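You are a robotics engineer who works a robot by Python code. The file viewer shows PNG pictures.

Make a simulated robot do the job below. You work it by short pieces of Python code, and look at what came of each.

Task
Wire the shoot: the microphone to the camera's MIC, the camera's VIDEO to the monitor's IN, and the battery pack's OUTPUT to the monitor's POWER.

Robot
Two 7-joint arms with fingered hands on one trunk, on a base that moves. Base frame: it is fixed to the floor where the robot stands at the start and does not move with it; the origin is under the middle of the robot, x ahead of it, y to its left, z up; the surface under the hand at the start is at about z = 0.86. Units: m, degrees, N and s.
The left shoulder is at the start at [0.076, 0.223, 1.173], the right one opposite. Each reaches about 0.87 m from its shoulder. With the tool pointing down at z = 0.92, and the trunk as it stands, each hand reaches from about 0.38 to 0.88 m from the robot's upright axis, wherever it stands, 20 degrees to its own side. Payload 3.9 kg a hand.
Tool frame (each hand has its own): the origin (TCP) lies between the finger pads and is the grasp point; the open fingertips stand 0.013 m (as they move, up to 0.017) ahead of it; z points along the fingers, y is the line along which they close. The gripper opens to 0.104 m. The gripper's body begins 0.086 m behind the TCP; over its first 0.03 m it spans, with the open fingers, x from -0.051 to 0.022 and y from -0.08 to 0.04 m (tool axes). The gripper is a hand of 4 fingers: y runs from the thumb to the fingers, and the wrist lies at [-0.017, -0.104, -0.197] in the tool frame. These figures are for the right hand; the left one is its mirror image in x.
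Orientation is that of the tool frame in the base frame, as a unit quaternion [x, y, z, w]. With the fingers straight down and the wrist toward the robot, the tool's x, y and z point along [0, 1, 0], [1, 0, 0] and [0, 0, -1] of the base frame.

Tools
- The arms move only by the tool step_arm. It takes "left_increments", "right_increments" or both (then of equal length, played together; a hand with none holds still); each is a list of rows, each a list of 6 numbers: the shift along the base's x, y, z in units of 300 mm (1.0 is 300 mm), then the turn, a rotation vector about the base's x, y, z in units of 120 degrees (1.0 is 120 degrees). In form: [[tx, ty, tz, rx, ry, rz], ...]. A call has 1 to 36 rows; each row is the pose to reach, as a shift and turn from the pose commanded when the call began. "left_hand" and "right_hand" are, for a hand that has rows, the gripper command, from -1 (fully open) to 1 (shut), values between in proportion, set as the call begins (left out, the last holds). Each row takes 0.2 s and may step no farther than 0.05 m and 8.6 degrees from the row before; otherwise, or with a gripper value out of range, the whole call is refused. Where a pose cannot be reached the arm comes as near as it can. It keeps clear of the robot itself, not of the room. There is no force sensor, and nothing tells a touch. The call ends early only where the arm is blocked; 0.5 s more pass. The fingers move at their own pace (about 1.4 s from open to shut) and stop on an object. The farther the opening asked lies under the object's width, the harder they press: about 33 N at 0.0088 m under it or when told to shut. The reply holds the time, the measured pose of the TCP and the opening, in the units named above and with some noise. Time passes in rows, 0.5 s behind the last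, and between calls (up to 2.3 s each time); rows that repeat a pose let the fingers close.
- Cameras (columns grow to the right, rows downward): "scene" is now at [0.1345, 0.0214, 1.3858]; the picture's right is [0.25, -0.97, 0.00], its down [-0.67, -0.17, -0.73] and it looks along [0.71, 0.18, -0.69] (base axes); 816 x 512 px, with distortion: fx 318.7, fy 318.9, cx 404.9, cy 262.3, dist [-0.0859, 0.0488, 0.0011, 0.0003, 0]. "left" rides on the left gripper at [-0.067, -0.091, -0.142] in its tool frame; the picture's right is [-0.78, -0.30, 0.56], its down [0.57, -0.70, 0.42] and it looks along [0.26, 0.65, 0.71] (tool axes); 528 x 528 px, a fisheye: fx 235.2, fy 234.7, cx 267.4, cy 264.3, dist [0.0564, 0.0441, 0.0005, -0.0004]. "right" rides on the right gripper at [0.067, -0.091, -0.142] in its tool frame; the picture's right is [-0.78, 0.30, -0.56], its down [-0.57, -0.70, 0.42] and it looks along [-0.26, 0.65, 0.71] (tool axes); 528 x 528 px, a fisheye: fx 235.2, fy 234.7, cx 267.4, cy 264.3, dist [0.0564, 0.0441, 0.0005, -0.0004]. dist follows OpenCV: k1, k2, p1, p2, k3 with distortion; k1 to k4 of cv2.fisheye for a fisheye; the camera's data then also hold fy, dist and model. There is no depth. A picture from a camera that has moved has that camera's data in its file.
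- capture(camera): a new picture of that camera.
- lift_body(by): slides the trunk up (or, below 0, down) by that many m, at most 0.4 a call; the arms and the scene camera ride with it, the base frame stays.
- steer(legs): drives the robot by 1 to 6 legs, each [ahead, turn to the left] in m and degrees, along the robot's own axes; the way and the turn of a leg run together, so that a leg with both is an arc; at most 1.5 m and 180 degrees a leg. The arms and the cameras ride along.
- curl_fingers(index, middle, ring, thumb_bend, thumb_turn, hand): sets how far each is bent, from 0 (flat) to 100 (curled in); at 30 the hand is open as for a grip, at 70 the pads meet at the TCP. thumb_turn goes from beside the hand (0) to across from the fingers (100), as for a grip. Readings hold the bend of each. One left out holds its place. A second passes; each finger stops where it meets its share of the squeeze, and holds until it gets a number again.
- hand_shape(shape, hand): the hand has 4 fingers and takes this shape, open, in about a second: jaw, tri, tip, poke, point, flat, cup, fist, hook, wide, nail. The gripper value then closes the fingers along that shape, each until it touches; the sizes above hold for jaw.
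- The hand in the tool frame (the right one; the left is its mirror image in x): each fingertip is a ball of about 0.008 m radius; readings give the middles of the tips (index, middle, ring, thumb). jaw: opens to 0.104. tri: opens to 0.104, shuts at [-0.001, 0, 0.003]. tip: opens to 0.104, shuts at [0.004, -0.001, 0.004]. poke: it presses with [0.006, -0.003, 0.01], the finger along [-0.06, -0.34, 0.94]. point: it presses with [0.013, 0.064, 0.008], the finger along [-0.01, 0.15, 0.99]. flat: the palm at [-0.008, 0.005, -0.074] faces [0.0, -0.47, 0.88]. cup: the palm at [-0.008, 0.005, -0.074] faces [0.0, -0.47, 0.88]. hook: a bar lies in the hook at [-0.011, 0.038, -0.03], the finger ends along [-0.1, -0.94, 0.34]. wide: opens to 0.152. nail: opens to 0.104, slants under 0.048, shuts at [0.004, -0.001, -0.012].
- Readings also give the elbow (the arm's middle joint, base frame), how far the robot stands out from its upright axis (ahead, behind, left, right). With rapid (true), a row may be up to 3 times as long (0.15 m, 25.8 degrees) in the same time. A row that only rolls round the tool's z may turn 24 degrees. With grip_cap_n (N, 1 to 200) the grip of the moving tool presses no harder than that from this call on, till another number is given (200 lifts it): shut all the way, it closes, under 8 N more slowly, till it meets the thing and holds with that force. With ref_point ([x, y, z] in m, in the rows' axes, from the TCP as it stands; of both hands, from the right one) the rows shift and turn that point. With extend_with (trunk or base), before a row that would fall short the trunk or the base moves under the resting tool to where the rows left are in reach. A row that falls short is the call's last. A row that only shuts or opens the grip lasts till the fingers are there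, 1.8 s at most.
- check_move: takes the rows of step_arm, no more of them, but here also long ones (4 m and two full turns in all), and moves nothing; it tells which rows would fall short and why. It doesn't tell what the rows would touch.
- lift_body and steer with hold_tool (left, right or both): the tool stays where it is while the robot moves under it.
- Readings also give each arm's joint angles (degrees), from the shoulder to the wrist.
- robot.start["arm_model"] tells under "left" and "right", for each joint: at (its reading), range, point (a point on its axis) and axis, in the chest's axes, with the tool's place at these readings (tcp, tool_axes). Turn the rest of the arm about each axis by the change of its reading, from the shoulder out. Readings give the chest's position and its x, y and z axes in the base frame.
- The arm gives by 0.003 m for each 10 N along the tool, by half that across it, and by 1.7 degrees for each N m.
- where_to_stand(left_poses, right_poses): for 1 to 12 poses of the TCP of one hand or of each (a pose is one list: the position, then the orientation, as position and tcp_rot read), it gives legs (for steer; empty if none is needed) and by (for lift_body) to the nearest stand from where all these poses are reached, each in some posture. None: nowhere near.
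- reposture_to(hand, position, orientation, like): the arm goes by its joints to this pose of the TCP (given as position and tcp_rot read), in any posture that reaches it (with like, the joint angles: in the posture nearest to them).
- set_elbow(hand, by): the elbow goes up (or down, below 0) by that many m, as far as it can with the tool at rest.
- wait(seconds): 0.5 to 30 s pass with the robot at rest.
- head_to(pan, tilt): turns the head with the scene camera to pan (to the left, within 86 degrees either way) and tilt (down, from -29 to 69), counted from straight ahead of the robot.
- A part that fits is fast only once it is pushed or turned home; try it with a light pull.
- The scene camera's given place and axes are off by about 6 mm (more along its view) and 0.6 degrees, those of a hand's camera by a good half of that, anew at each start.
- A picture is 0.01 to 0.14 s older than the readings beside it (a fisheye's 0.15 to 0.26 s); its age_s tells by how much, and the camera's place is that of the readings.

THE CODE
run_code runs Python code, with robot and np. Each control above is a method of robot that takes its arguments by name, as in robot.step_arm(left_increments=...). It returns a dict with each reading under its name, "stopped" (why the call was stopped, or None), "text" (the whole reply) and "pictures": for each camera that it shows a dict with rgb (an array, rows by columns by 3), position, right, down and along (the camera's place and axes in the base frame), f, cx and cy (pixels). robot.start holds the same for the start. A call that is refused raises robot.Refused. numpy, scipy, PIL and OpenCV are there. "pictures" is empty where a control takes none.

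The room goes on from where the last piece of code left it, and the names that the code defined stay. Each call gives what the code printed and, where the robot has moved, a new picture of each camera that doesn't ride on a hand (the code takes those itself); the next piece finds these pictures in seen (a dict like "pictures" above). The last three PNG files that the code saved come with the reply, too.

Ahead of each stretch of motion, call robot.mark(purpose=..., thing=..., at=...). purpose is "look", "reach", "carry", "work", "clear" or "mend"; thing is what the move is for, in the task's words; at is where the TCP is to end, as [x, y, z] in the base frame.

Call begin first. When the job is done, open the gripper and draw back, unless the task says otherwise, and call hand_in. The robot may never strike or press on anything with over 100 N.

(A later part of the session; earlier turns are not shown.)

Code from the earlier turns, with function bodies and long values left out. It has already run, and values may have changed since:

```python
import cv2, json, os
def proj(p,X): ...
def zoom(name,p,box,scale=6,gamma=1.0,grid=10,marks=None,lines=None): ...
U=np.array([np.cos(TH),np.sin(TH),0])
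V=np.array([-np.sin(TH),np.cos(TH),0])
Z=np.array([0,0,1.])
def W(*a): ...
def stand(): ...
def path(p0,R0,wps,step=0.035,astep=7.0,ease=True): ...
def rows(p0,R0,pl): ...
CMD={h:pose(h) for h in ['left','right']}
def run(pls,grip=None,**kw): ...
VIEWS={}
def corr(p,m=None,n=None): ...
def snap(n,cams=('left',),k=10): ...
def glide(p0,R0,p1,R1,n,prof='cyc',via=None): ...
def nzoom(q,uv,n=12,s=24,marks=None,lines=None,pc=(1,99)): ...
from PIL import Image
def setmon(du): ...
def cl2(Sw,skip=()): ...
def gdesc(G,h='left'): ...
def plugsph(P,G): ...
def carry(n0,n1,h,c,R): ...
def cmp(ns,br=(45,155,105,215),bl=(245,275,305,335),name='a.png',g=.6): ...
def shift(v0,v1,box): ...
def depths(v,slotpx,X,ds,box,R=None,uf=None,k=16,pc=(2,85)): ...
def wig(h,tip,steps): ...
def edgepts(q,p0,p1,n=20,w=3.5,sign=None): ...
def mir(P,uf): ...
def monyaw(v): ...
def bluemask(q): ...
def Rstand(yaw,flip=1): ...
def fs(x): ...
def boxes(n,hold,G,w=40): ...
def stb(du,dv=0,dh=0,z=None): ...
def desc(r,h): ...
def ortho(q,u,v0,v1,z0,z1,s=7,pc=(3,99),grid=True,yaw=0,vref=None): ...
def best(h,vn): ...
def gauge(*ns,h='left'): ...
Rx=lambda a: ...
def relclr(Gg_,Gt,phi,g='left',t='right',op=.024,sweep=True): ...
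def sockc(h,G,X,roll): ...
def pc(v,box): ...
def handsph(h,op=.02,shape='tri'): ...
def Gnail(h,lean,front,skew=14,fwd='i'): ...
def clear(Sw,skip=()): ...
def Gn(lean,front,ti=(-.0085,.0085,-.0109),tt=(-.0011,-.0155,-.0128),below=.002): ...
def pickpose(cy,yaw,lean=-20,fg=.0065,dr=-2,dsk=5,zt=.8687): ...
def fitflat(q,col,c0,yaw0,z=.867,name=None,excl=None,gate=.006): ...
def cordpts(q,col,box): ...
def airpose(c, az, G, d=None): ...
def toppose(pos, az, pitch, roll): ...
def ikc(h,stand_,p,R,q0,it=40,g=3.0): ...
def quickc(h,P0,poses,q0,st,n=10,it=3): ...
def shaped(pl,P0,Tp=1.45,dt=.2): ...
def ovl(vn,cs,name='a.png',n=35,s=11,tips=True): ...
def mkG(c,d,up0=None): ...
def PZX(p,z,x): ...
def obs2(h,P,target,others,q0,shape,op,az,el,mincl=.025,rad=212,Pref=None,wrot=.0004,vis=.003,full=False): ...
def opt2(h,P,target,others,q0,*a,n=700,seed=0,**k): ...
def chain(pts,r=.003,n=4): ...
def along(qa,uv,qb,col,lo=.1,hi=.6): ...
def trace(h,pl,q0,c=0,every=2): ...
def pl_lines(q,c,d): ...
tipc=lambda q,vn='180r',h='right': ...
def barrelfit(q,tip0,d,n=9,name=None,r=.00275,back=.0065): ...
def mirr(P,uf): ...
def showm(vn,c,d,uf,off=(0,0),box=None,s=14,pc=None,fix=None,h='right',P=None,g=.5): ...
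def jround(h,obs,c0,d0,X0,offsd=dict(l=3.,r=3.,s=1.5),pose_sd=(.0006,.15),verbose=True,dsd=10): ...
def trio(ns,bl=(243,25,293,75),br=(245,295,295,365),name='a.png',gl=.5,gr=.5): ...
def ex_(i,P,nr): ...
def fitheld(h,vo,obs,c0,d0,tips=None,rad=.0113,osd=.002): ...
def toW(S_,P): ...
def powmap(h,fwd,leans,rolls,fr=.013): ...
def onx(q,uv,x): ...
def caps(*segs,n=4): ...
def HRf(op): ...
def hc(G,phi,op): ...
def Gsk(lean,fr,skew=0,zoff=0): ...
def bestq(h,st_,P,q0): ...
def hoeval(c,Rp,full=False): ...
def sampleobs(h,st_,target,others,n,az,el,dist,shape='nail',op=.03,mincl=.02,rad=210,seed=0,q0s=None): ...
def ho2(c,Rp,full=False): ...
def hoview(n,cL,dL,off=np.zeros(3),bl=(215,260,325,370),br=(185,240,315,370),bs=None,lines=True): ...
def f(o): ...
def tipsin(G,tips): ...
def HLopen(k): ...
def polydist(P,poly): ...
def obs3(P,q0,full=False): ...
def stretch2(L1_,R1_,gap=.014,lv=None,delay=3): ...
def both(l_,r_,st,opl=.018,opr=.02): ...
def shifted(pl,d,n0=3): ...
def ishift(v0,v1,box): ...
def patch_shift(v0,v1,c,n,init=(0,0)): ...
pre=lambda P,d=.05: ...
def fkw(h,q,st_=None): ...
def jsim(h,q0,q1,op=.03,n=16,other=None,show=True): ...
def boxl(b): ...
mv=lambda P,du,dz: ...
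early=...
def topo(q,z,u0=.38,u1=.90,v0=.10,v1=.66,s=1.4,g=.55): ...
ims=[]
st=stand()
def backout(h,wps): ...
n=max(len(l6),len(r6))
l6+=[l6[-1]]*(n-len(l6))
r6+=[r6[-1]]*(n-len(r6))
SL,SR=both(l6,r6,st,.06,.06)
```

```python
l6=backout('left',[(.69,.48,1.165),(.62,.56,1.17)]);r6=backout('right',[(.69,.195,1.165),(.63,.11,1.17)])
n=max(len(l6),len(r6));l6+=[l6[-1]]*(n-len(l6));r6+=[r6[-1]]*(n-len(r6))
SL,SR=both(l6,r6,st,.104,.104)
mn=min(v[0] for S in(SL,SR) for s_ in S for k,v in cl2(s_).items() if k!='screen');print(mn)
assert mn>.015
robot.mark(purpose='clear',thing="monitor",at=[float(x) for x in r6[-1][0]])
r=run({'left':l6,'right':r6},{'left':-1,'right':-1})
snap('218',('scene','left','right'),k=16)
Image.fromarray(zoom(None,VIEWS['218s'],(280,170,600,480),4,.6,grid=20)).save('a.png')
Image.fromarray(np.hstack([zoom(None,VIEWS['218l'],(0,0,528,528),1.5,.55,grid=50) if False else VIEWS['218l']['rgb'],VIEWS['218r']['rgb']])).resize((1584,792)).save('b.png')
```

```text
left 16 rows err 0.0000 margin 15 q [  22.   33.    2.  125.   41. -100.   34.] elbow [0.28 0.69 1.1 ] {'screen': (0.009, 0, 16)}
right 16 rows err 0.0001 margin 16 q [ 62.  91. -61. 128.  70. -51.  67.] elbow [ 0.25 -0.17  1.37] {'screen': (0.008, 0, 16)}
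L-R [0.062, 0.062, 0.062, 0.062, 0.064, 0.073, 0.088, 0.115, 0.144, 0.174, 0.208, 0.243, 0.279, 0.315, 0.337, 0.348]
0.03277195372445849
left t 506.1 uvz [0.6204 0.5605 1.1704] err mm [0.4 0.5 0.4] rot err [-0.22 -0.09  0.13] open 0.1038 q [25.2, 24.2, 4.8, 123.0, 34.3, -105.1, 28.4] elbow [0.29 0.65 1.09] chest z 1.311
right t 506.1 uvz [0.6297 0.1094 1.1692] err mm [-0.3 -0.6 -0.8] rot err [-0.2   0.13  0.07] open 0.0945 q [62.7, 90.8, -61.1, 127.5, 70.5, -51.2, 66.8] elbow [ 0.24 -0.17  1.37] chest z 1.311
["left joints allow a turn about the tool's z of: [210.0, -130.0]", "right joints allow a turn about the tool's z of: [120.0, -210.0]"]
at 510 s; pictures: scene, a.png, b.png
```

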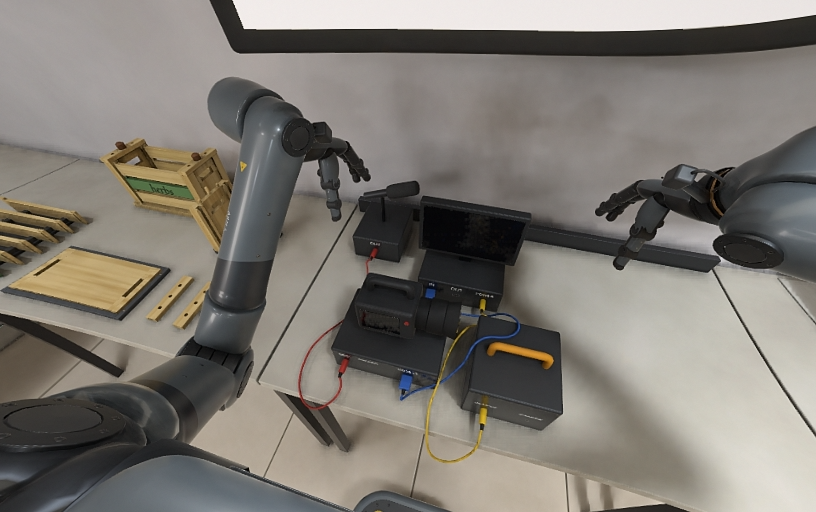

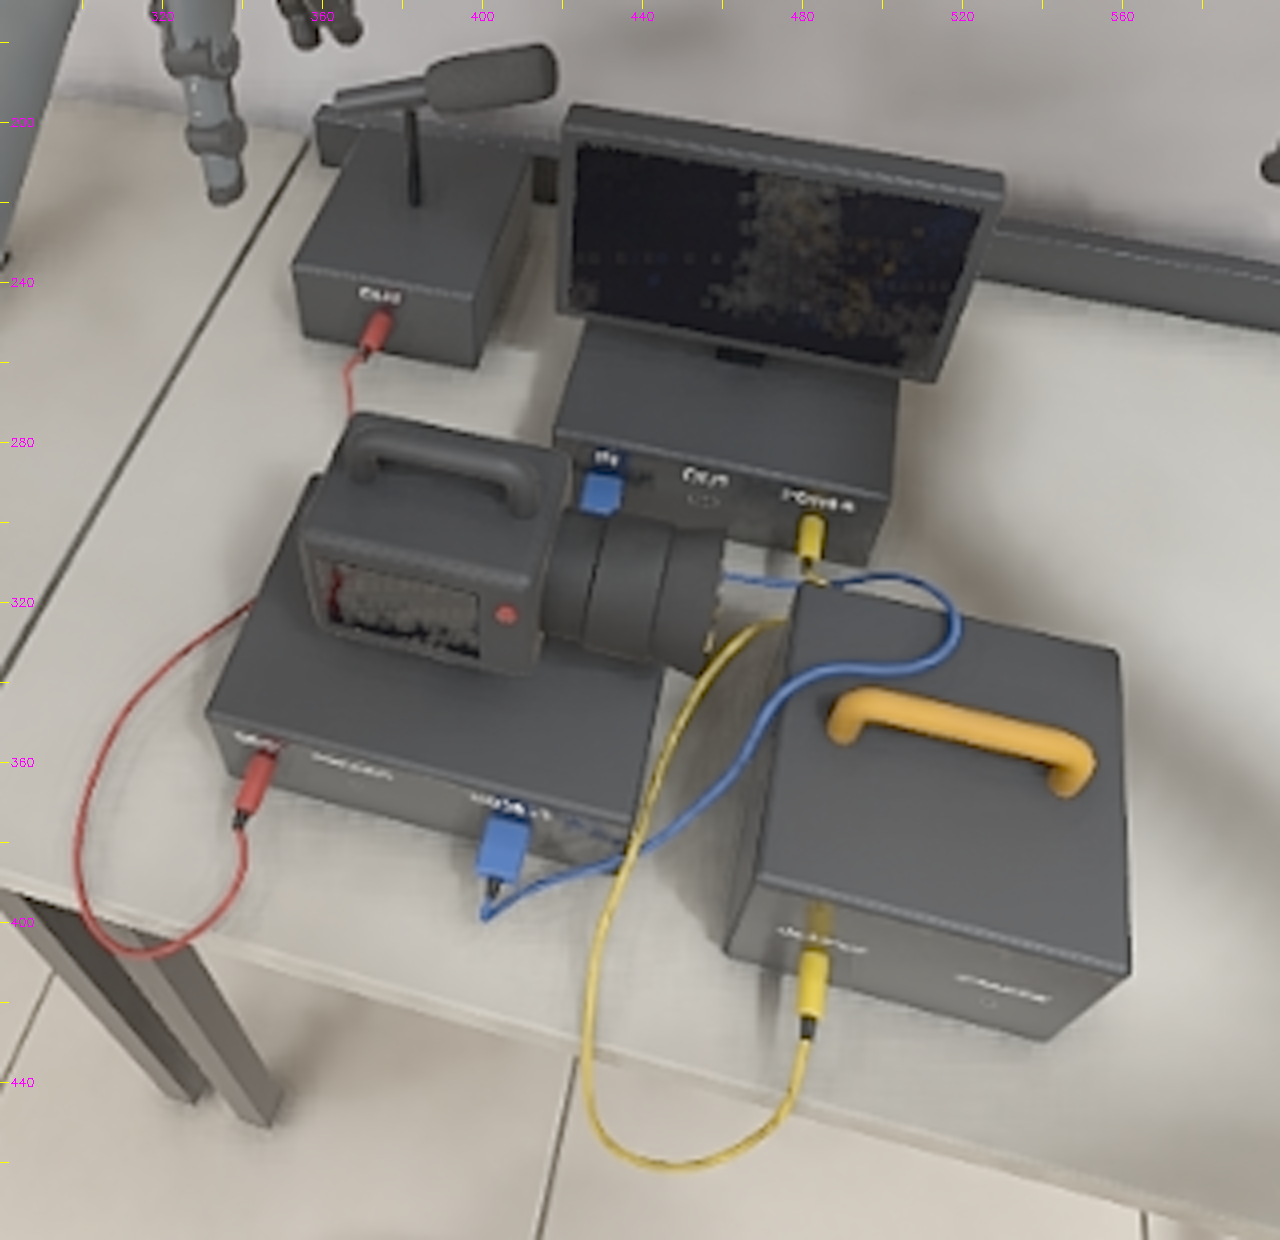

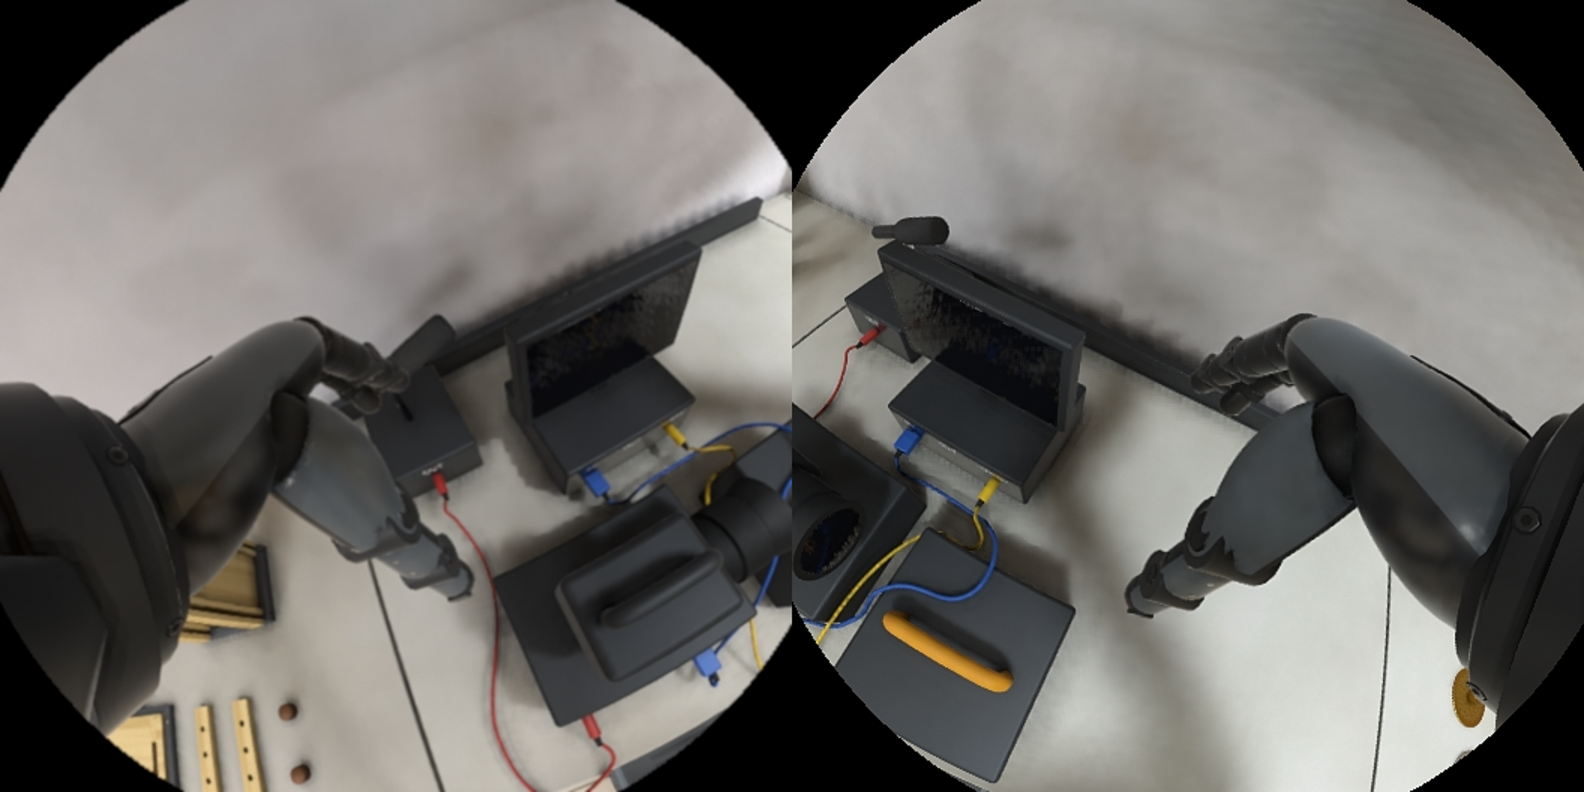

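```python
def zz(v,c,n=20,s=13):
    im=nzoom(VIEWS[v],c,n,s,pc=(1,99));cv2.putText(im,v,(430,500),0,.7,(0,255,0),2);return im
ims=[zz('218l',(293,321)),zz('218l',(396,319)),zz('218l',(450,289)),zz('218r',(53,222)),zz('218r',(78,293)),zz('218r',(132,327))]
Image.fromarray(np.vstack([np.hstack(ims[:3]),np.hstack(ims[3:])])).save('a.png')
ims=[zz('218s',(343,363)),zz('218s',(406,381)),zz('218s',(483,413)),zz('198s',(343,363)),zz('198s',(406,381)),zz('198s',(483,413))]
Image.fromarray(np.vstack([np.hstack(ims[:3]),np.hstack(ims[3:])])).save('b.png')
Image.fromarray(np.hstack([topo(corr(VIEWS[v]),.933) for v in('78s','218s')])).save('c.png')
```

```text
at 510 s; pictures: a.png, b.png, c.png
```

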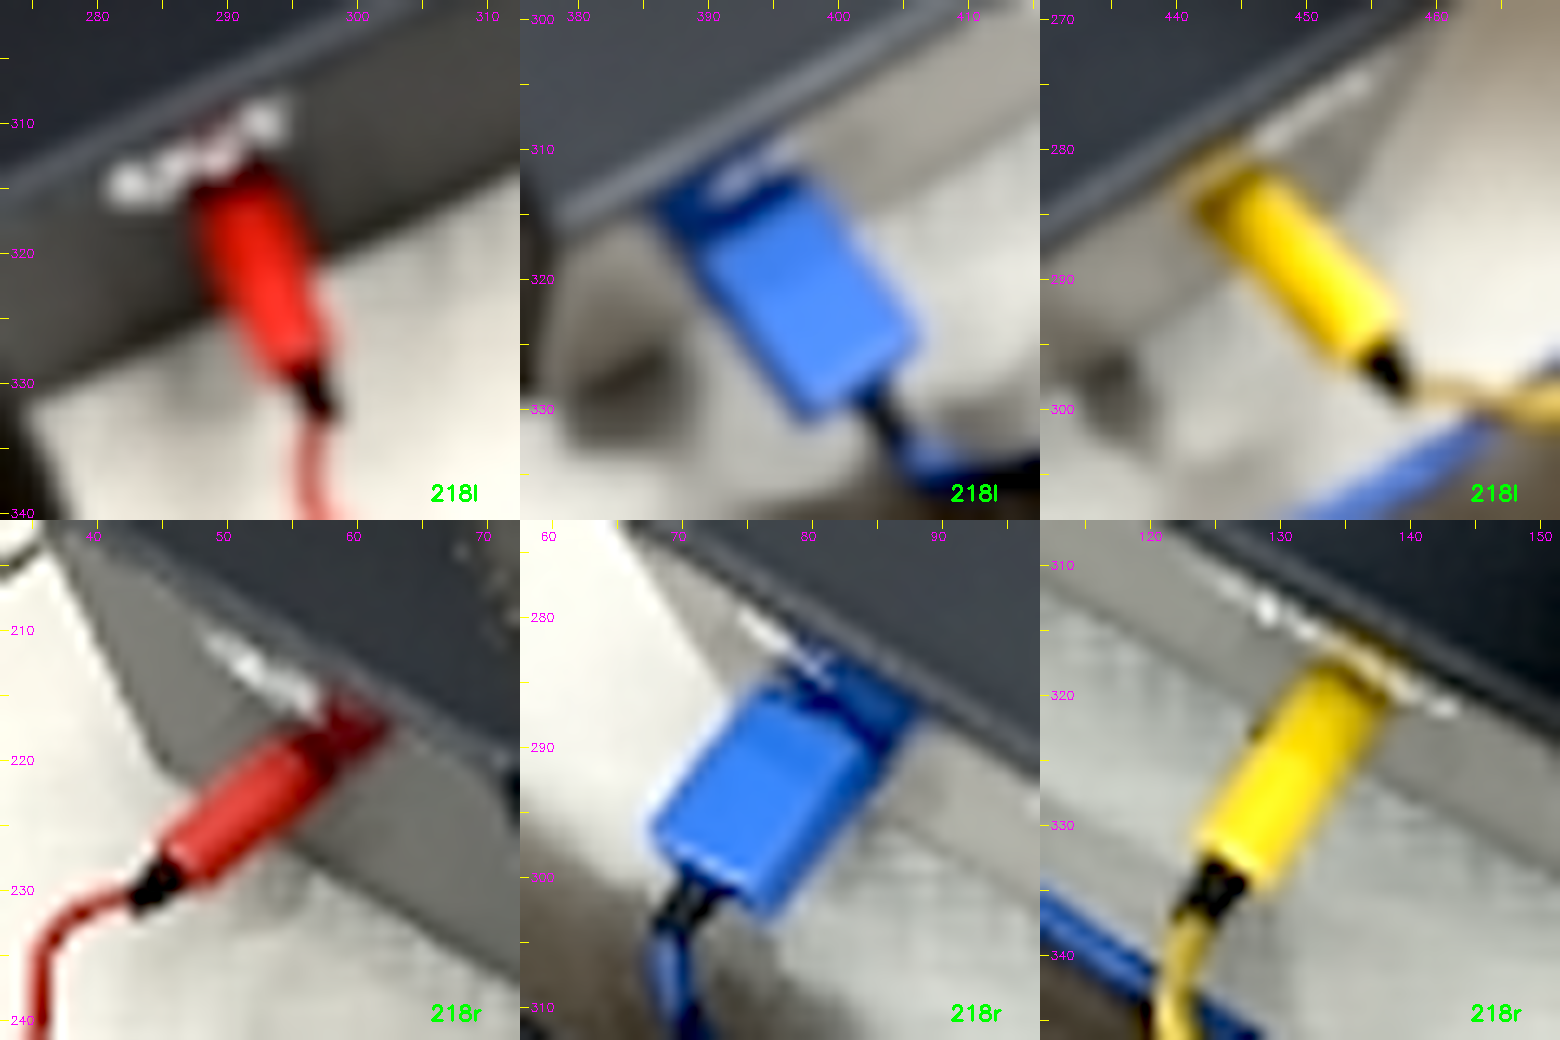

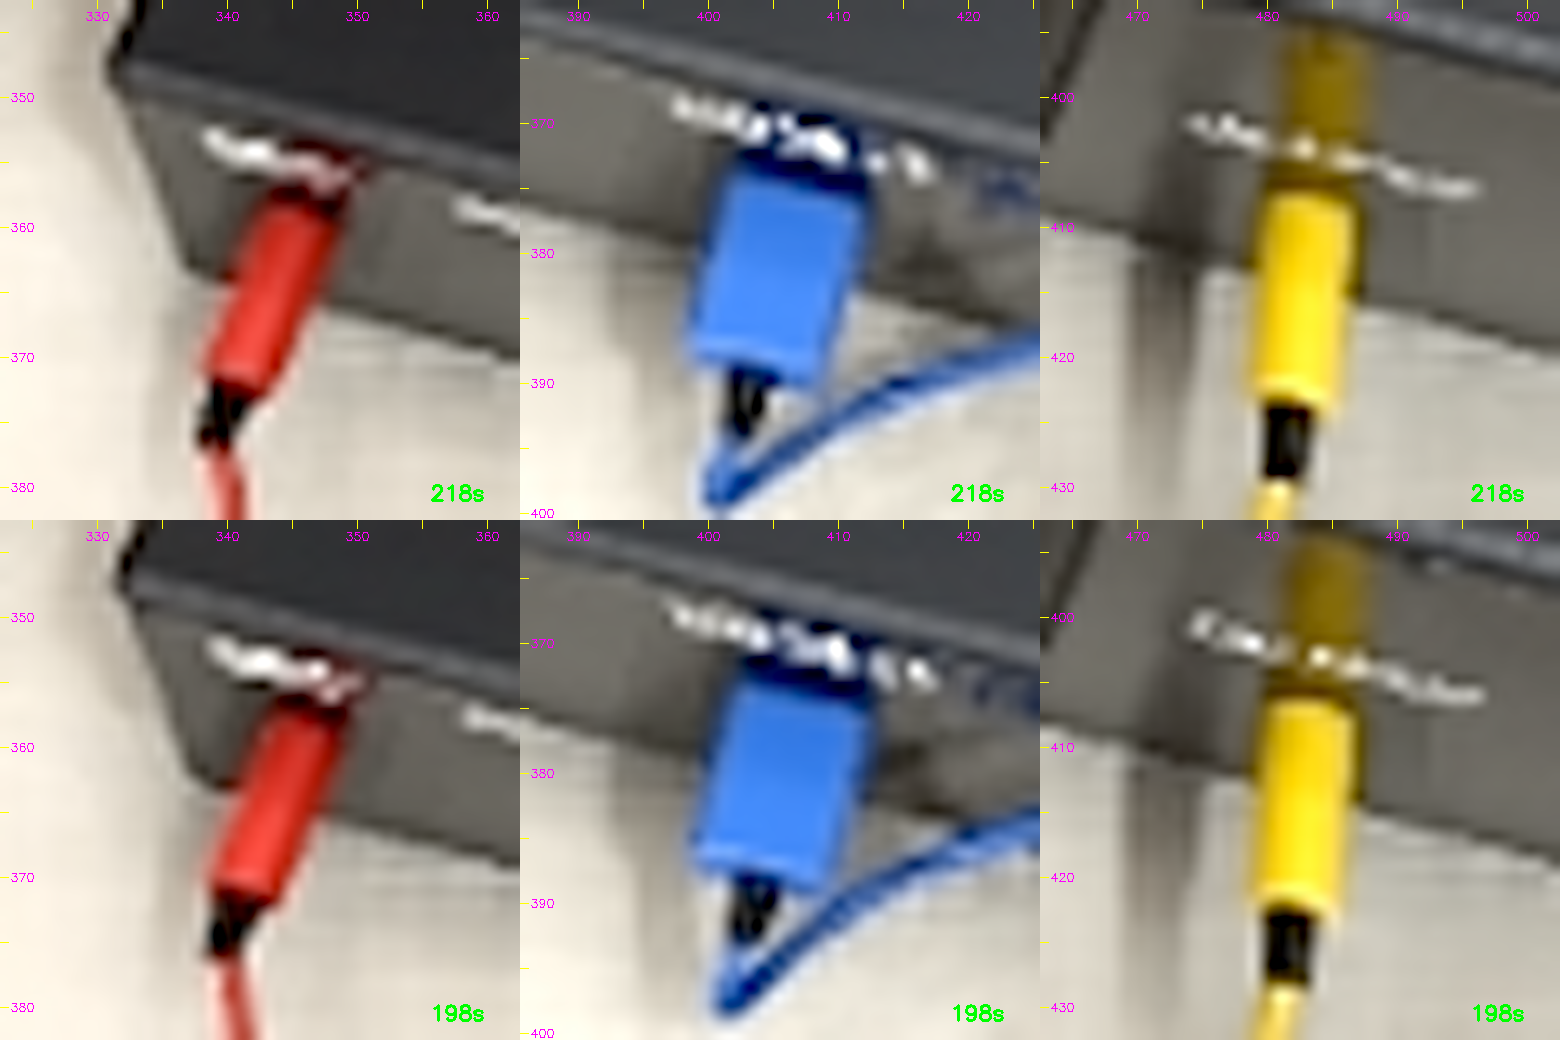

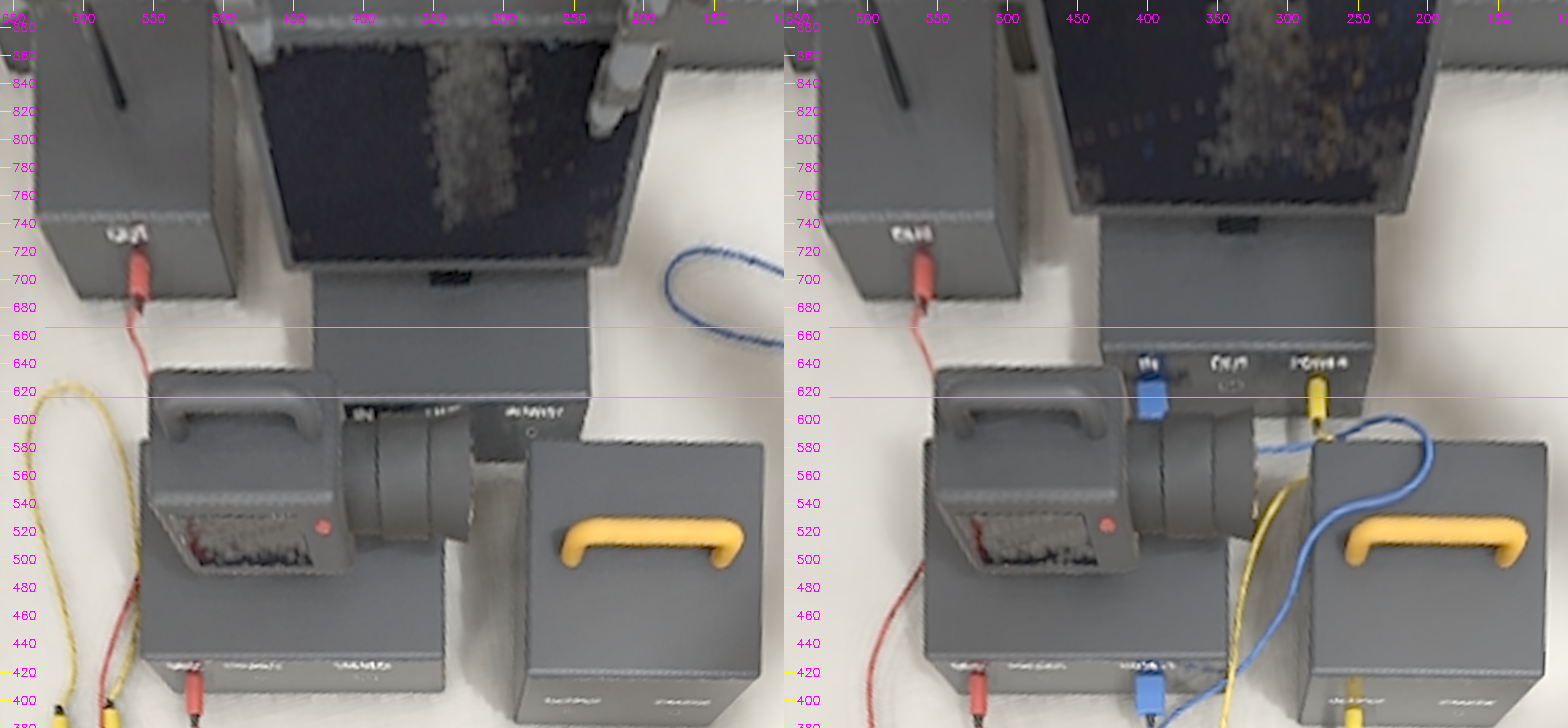

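Request:
hand_in()

```text
Handed in.
```

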